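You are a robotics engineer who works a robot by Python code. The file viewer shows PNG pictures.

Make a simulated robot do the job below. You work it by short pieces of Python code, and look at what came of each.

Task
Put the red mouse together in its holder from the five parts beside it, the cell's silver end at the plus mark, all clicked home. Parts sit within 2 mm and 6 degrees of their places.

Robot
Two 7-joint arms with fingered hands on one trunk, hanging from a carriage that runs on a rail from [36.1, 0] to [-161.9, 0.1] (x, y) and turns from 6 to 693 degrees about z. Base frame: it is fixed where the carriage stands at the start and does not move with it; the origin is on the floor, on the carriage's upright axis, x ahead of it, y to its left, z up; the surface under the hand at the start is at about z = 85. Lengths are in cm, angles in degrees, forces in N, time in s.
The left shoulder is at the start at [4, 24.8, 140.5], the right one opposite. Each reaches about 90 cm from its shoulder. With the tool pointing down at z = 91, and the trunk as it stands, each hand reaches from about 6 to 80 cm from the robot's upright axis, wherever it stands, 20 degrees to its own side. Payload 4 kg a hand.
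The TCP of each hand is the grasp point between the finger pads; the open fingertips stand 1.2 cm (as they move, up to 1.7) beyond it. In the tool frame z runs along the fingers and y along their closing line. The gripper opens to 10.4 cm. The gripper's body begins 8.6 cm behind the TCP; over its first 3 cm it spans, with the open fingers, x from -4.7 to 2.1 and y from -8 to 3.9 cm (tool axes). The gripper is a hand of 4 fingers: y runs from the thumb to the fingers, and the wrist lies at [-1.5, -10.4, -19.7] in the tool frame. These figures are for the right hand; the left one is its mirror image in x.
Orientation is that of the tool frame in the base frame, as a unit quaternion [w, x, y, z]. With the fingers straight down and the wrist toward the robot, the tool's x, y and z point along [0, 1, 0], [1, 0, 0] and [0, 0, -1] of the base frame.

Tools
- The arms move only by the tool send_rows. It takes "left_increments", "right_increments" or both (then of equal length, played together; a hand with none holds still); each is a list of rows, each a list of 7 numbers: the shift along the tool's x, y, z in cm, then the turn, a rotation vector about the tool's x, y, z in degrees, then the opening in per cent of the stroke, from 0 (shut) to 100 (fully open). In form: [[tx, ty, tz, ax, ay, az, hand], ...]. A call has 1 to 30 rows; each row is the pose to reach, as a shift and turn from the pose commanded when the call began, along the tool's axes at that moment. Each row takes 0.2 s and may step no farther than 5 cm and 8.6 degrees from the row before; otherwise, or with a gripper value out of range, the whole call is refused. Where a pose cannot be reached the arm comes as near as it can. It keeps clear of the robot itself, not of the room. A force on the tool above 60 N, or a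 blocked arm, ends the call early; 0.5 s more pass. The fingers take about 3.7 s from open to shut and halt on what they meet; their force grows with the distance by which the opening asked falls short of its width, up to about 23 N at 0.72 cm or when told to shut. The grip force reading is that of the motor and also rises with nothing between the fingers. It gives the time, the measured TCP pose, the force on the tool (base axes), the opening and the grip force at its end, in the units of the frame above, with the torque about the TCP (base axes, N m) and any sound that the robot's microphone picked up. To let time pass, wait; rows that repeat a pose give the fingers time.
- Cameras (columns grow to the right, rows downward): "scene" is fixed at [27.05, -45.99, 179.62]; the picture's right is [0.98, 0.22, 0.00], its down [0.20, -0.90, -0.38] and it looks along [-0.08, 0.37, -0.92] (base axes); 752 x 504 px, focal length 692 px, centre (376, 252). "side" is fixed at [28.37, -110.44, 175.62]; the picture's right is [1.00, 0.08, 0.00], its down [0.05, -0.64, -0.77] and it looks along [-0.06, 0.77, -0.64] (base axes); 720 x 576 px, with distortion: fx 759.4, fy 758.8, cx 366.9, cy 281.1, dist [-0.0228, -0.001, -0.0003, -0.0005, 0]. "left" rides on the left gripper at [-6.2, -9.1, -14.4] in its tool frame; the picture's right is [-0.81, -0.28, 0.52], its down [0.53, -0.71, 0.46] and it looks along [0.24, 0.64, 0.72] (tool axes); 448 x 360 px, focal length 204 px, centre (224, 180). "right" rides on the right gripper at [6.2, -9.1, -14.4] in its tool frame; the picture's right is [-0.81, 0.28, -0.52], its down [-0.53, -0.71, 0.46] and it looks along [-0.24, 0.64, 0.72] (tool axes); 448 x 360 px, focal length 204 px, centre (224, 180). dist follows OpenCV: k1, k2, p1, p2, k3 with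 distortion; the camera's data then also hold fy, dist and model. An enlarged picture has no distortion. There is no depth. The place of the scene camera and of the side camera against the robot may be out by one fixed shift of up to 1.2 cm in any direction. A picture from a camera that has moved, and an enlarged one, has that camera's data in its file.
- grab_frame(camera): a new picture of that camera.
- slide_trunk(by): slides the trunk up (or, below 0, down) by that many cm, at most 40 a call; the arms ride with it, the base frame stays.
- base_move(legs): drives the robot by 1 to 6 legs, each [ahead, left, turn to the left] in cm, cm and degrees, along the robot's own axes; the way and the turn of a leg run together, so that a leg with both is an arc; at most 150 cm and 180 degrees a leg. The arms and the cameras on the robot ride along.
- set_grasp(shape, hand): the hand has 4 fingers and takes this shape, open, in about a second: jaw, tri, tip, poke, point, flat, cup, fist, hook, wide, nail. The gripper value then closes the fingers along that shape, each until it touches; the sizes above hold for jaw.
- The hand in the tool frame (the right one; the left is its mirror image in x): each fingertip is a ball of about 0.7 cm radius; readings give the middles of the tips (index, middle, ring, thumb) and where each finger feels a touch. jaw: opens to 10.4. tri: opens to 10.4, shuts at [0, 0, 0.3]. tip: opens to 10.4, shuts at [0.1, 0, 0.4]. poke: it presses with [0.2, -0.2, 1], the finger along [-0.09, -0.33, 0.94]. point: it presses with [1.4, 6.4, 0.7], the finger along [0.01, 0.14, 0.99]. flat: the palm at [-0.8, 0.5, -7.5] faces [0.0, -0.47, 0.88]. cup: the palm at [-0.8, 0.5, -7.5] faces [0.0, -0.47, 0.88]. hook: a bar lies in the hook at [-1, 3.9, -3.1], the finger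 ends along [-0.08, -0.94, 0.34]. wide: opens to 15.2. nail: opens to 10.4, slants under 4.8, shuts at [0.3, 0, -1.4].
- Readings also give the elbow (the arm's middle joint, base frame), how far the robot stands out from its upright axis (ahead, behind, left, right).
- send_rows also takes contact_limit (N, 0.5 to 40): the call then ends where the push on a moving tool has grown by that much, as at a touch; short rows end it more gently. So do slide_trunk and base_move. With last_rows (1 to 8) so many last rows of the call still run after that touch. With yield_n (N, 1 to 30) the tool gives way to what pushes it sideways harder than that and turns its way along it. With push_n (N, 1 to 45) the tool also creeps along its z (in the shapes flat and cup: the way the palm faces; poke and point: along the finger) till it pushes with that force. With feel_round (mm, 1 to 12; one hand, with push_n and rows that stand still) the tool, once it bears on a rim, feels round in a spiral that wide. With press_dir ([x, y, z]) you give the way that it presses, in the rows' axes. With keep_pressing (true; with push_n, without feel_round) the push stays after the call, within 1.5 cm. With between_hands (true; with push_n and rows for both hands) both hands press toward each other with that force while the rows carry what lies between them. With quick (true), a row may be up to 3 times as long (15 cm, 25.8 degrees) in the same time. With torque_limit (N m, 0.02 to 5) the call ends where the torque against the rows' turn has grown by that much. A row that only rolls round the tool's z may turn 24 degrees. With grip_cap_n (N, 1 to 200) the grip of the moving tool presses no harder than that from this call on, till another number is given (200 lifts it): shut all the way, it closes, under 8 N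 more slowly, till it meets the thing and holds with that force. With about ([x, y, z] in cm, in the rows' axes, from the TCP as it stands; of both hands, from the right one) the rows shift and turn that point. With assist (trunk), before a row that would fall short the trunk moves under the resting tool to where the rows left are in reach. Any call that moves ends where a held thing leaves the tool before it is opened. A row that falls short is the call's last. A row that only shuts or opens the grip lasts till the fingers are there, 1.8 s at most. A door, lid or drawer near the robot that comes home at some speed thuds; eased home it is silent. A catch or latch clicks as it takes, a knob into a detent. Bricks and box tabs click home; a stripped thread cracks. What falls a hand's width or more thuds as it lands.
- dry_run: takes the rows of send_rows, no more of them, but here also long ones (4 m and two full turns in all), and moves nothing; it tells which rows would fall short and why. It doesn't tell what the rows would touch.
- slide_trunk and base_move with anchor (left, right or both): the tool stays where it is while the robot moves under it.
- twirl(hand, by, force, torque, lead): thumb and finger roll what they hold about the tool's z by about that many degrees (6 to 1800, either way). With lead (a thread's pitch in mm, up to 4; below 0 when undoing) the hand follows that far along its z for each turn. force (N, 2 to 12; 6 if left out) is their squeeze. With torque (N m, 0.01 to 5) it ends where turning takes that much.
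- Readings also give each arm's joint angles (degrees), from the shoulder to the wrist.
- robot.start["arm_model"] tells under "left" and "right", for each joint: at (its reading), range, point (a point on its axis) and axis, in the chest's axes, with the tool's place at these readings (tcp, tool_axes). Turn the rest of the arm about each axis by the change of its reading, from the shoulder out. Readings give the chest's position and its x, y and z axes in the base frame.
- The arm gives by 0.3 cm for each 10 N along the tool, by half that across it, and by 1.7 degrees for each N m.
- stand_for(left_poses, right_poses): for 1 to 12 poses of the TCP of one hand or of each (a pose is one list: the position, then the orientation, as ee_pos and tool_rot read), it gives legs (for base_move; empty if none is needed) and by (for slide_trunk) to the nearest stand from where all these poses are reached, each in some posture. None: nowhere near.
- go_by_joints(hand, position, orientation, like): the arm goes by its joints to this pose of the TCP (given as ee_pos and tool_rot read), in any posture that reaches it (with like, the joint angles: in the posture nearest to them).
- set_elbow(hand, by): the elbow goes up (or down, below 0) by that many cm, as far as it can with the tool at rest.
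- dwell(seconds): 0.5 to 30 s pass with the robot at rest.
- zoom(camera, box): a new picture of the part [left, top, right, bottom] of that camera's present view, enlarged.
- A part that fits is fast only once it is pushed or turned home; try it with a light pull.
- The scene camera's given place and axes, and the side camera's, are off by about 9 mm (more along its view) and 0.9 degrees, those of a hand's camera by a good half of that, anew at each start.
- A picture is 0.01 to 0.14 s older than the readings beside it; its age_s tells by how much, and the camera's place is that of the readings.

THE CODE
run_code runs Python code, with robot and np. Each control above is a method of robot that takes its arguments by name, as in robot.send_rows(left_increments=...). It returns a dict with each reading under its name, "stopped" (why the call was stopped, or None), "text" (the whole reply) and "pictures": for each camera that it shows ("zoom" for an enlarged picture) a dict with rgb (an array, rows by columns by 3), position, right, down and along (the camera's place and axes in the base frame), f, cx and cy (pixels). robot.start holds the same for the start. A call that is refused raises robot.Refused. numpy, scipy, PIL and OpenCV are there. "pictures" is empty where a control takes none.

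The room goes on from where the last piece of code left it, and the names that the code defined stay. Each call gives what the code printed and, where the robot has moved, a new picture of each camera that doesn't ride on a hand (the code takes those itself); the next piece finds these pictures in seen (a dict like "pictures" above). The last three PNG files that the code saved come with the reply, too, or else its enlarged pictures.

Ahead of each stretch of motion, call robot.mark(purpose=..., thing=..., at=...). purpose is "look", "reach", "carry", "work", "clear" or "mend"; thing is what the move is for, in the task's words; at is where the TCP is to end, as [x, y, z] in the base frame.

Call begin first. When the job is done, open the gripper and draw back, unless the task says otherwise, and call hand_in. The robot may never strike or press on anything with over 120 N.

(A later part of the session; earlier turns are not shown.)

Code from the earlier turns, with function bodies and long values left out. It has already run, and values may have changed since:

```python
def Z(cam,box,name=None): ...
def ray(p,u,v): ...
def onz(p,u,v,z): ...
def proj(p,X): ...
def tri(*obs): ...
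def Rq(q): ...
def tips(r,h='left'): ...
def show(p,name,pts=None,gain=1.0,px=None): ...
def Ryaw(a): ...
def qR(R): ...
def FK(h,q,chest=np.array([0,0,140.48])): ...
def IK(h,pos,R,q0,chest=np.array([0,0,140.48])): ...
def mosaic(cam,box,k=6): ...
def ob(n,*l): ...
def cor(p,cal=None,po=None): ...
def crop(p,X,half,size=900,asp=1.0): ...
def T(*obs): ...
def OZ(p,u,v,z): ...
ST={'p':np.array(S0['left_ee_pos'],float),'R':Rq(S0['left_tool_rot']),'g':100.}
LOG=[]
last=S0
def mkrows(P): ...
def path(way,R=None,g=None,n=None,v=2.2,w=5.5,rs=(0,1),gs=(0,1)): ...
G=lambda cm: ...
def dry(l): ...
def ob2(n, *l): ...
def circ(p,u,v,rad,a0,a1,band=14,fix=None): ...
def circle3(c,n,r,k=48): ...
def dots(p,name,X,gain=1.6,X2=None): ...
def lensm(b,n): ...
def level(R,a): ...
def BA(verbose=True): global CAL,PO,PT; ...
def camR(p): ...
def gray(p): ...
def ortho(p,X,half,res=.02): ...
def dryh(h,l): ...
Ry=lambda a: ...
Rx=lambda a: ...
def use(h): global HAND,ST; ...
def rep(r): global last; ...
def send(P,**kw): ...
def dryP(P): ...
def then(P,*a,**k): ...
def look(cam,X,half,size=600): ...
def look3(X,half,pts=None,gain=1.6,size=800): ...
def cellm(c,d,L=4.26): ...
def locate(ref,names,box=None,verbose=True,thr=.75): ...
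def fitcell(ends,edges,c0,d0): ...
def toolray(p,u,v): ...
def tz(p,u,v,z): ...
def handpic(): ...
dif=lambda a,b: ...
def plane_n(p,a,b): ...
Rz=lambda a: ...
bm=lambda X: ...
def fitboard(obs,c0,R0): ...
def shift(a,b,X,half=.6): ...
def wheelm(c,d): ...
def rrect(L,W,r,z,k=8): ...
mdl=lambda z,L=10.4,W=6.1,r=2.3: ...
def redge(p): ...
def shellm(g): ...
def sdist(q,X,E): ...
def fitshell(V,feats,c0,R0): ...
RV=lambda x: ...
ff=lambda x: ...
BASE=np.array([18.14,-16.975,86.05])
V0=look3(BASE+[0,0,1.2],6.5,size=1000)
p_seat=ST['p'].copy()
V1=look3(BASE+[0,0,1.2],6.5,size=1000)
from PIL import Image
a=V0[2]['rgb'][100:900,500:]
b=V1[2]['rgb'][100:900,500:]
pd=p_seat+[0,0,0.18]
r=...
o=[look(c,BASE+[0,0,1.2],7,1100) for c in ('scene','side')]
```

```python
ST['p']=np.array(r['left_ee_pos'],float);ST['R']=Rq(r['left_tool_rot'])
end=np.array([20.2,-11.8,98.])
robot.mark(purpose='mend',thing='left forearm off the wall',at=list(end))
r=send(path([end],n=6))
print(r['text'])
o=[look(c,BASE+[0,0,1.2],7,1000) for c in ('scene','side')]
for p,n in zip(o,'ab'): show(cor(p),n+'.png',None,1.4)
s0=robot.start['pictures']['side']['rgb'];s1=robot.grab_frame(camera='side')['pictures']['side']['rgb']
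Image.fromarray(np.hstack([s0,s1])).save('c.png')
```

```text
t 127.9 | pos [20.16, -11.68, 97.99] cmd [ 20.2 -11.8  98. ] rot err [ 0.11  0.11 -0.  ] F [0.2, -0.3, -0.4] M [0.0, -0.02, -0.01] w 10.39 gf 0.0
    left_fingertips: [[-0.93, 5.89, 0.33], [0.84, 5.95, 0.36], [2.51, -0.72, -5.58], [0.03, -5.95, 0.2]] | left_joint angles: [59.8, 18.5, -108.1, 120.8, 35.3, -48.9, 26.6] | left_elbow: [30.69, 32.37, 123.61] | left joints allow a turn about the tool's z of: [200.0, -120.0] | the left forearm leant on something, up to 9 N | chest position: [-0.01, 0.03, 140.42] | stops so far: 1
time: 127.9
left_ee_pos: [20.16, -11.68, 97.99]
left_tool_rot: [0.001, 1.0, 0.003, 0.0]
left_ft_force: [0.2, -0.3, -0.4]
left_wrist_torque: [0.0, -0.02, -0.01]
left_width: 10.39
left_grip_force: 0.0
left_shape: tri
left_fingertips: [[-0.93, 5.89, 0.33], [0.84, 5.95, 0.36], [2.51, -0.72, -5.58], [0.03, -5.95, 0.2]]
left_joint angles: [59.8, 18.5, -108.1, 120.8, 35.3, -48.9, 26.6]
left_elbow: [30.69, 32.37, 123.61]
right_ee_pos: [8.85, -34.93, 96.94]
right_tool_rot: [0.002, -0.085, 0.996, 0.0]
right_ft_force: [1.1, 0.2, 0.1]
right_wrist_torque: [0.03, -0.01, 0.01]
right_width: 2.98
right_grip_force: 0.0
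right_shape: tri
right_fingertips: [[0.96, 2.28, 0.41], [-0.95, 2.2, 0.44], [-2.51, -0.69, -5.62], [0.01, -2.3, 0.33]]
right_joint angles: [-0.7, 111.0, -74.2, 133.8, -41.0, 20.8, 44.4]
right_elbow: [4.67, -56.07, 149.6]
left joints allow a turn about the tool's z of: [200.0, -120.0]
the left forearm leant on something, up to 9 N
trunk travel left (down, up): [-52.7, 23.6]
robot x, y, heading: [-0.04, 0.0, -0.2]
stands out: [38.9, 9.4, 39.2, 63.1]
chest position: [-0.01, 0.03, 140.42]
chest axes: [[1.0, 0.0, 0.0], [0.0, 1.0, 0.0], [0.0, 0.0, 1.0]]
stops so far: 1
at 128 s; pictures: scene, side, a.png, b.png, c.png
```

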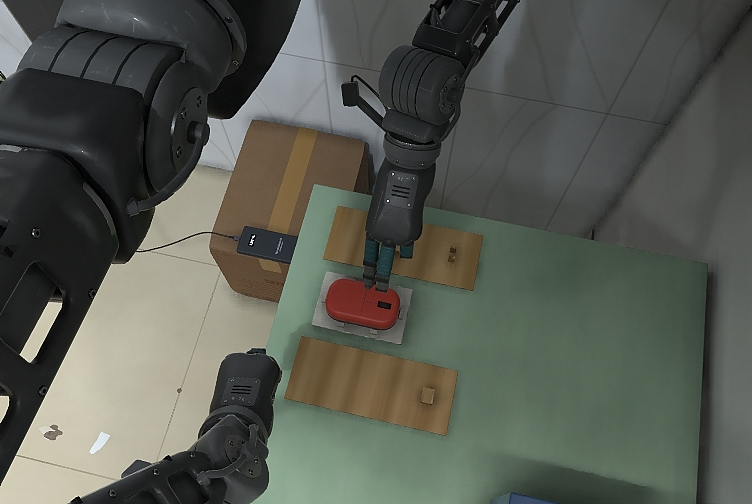

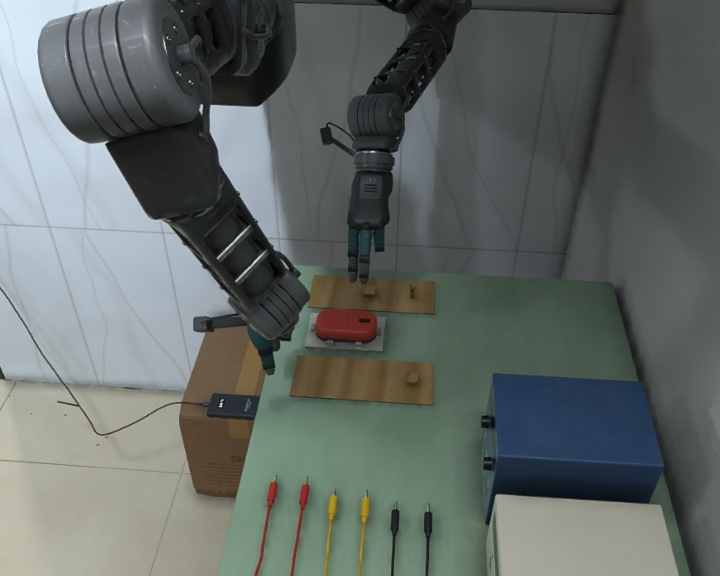

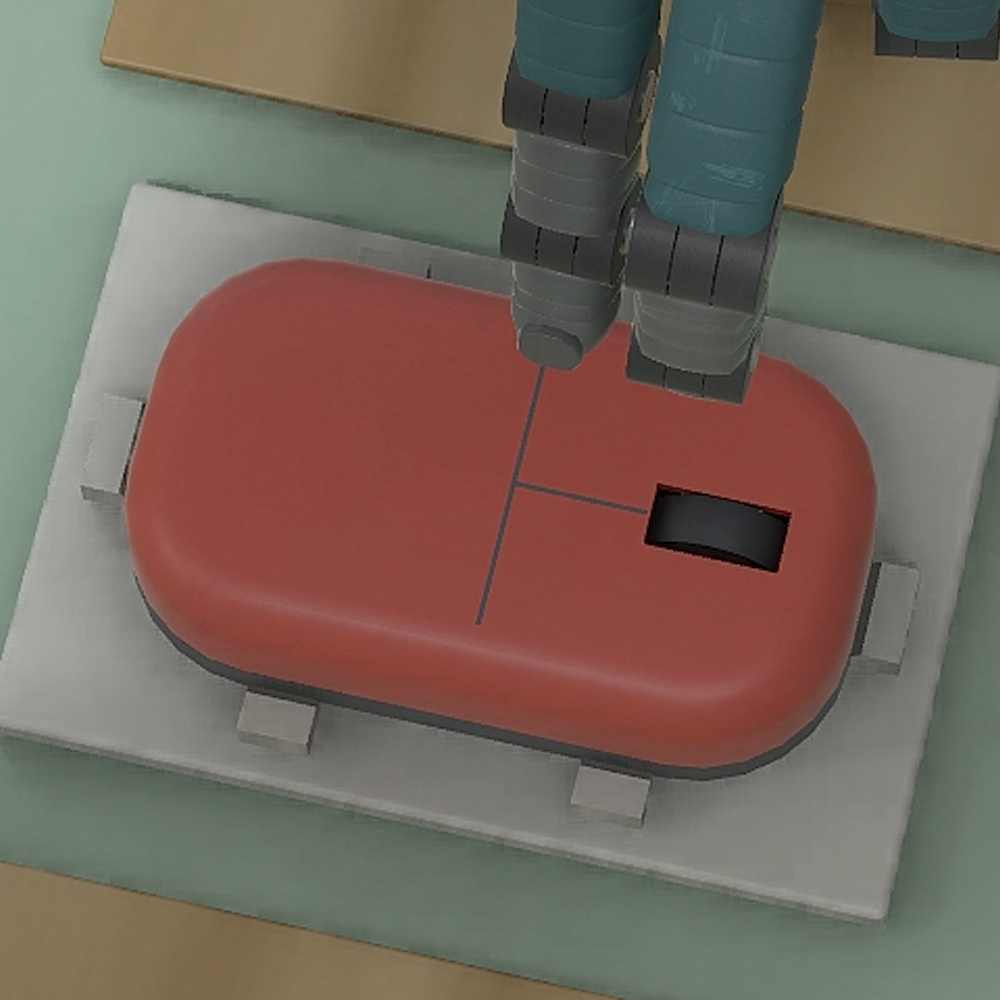

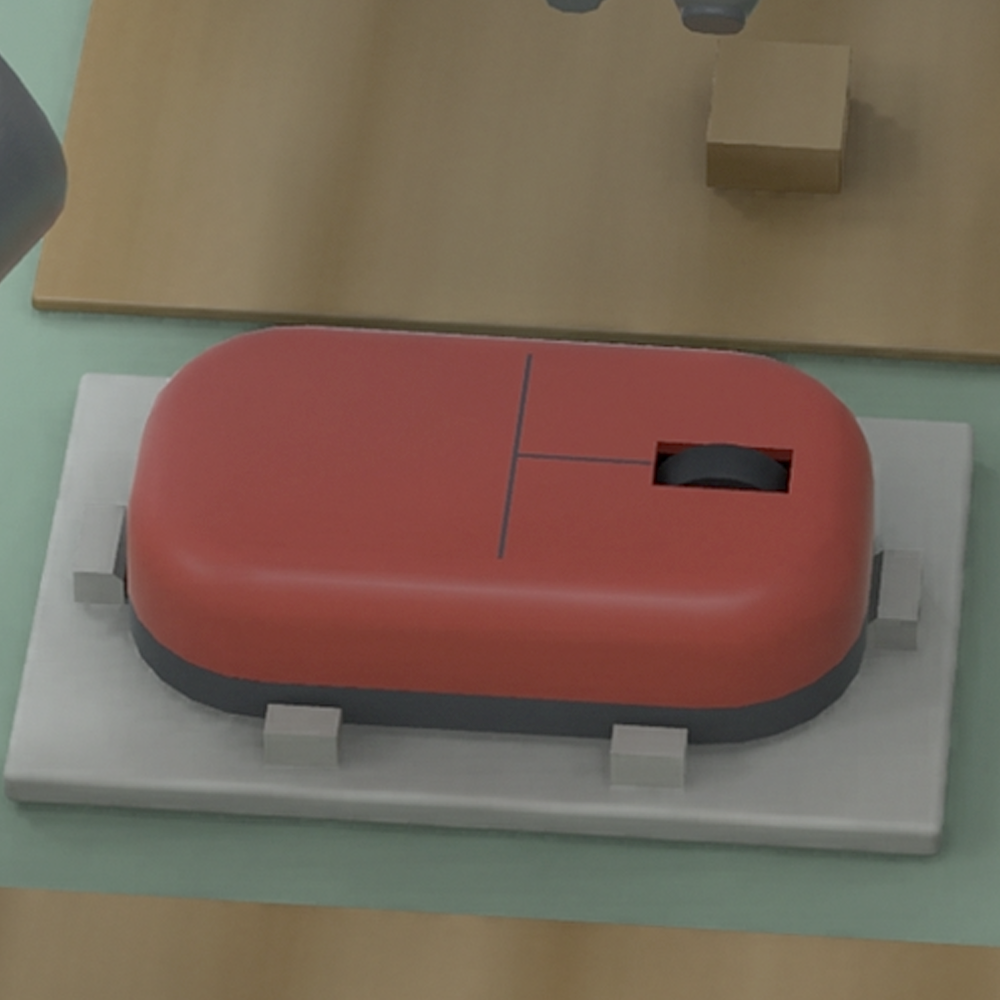

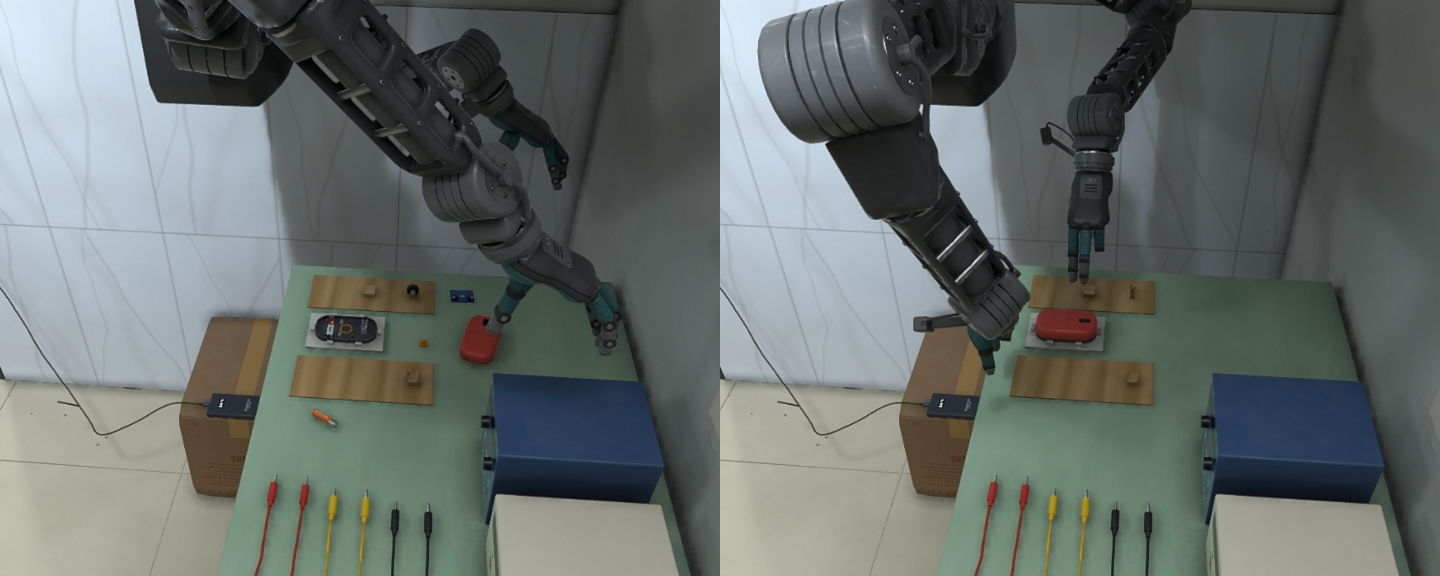

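```python
r=robot.dwell(seconds=0.5)
print([l for l in r['text'].split('\n') if any(k in l for k in('leant','heard','stop','force'))])
for e,_ in LOG:
    ls=[l for l in e['text'].split('\n') if any(k in l for k in('leant','heard','blocked','struck'))]
    if ls: print(e['time'],ls)
```

```text
['left_ft_force: [0.7, 0.6, 0.7]', 'left_mean force: [-0.05, -0.04, -0.03]', 'left_grip_force: 0.1', 'right_ft_force: [0.1, -0.2, 0.6]', 'right_mean force: [0.02, -0.24, 0.05]', 'right_grip_force: 0.0', 'stops so far: 1']
56.3 ['heard: snap']
75.4 ['heard: snap']
120.9 ['heard: snap']
126.4 ['the left forearm leant on something, up to 24 N', 'stopped in row 10 (left hand): the arm was blocked (forearm on something outside); the commanded pose is now the measured one']
127.9 ['the left forearm leant on something, up to 9 N']
at 128 s; pictures: scene, side
```

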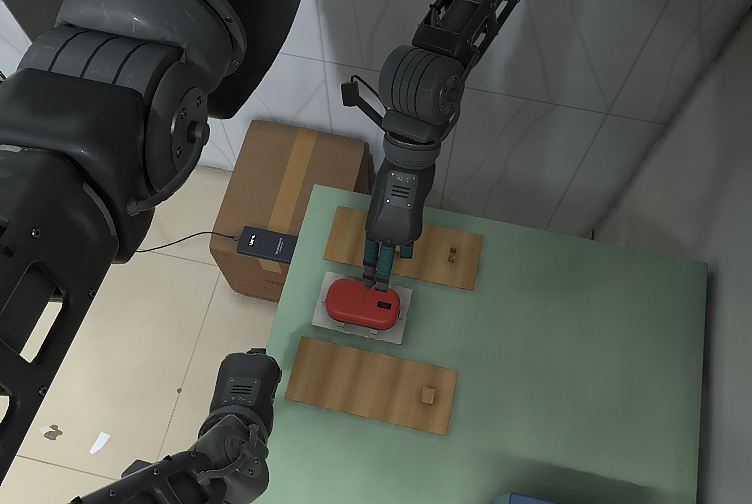

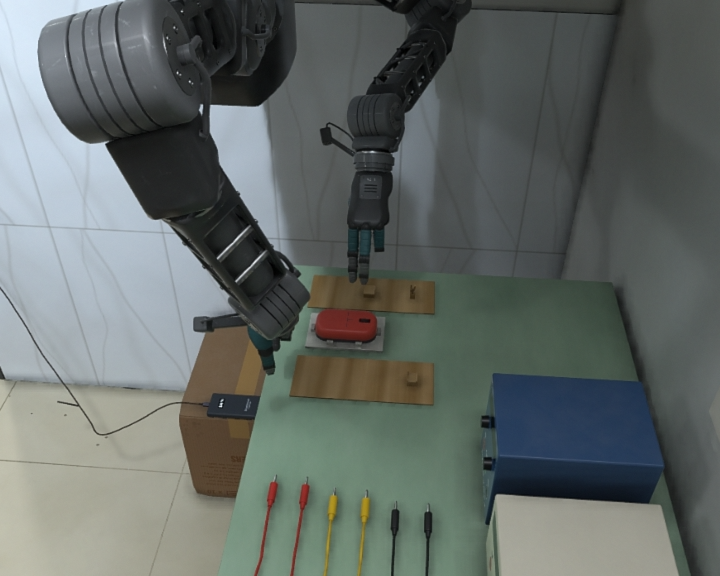

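Request:
hand_in()

```text
Handed in.
```

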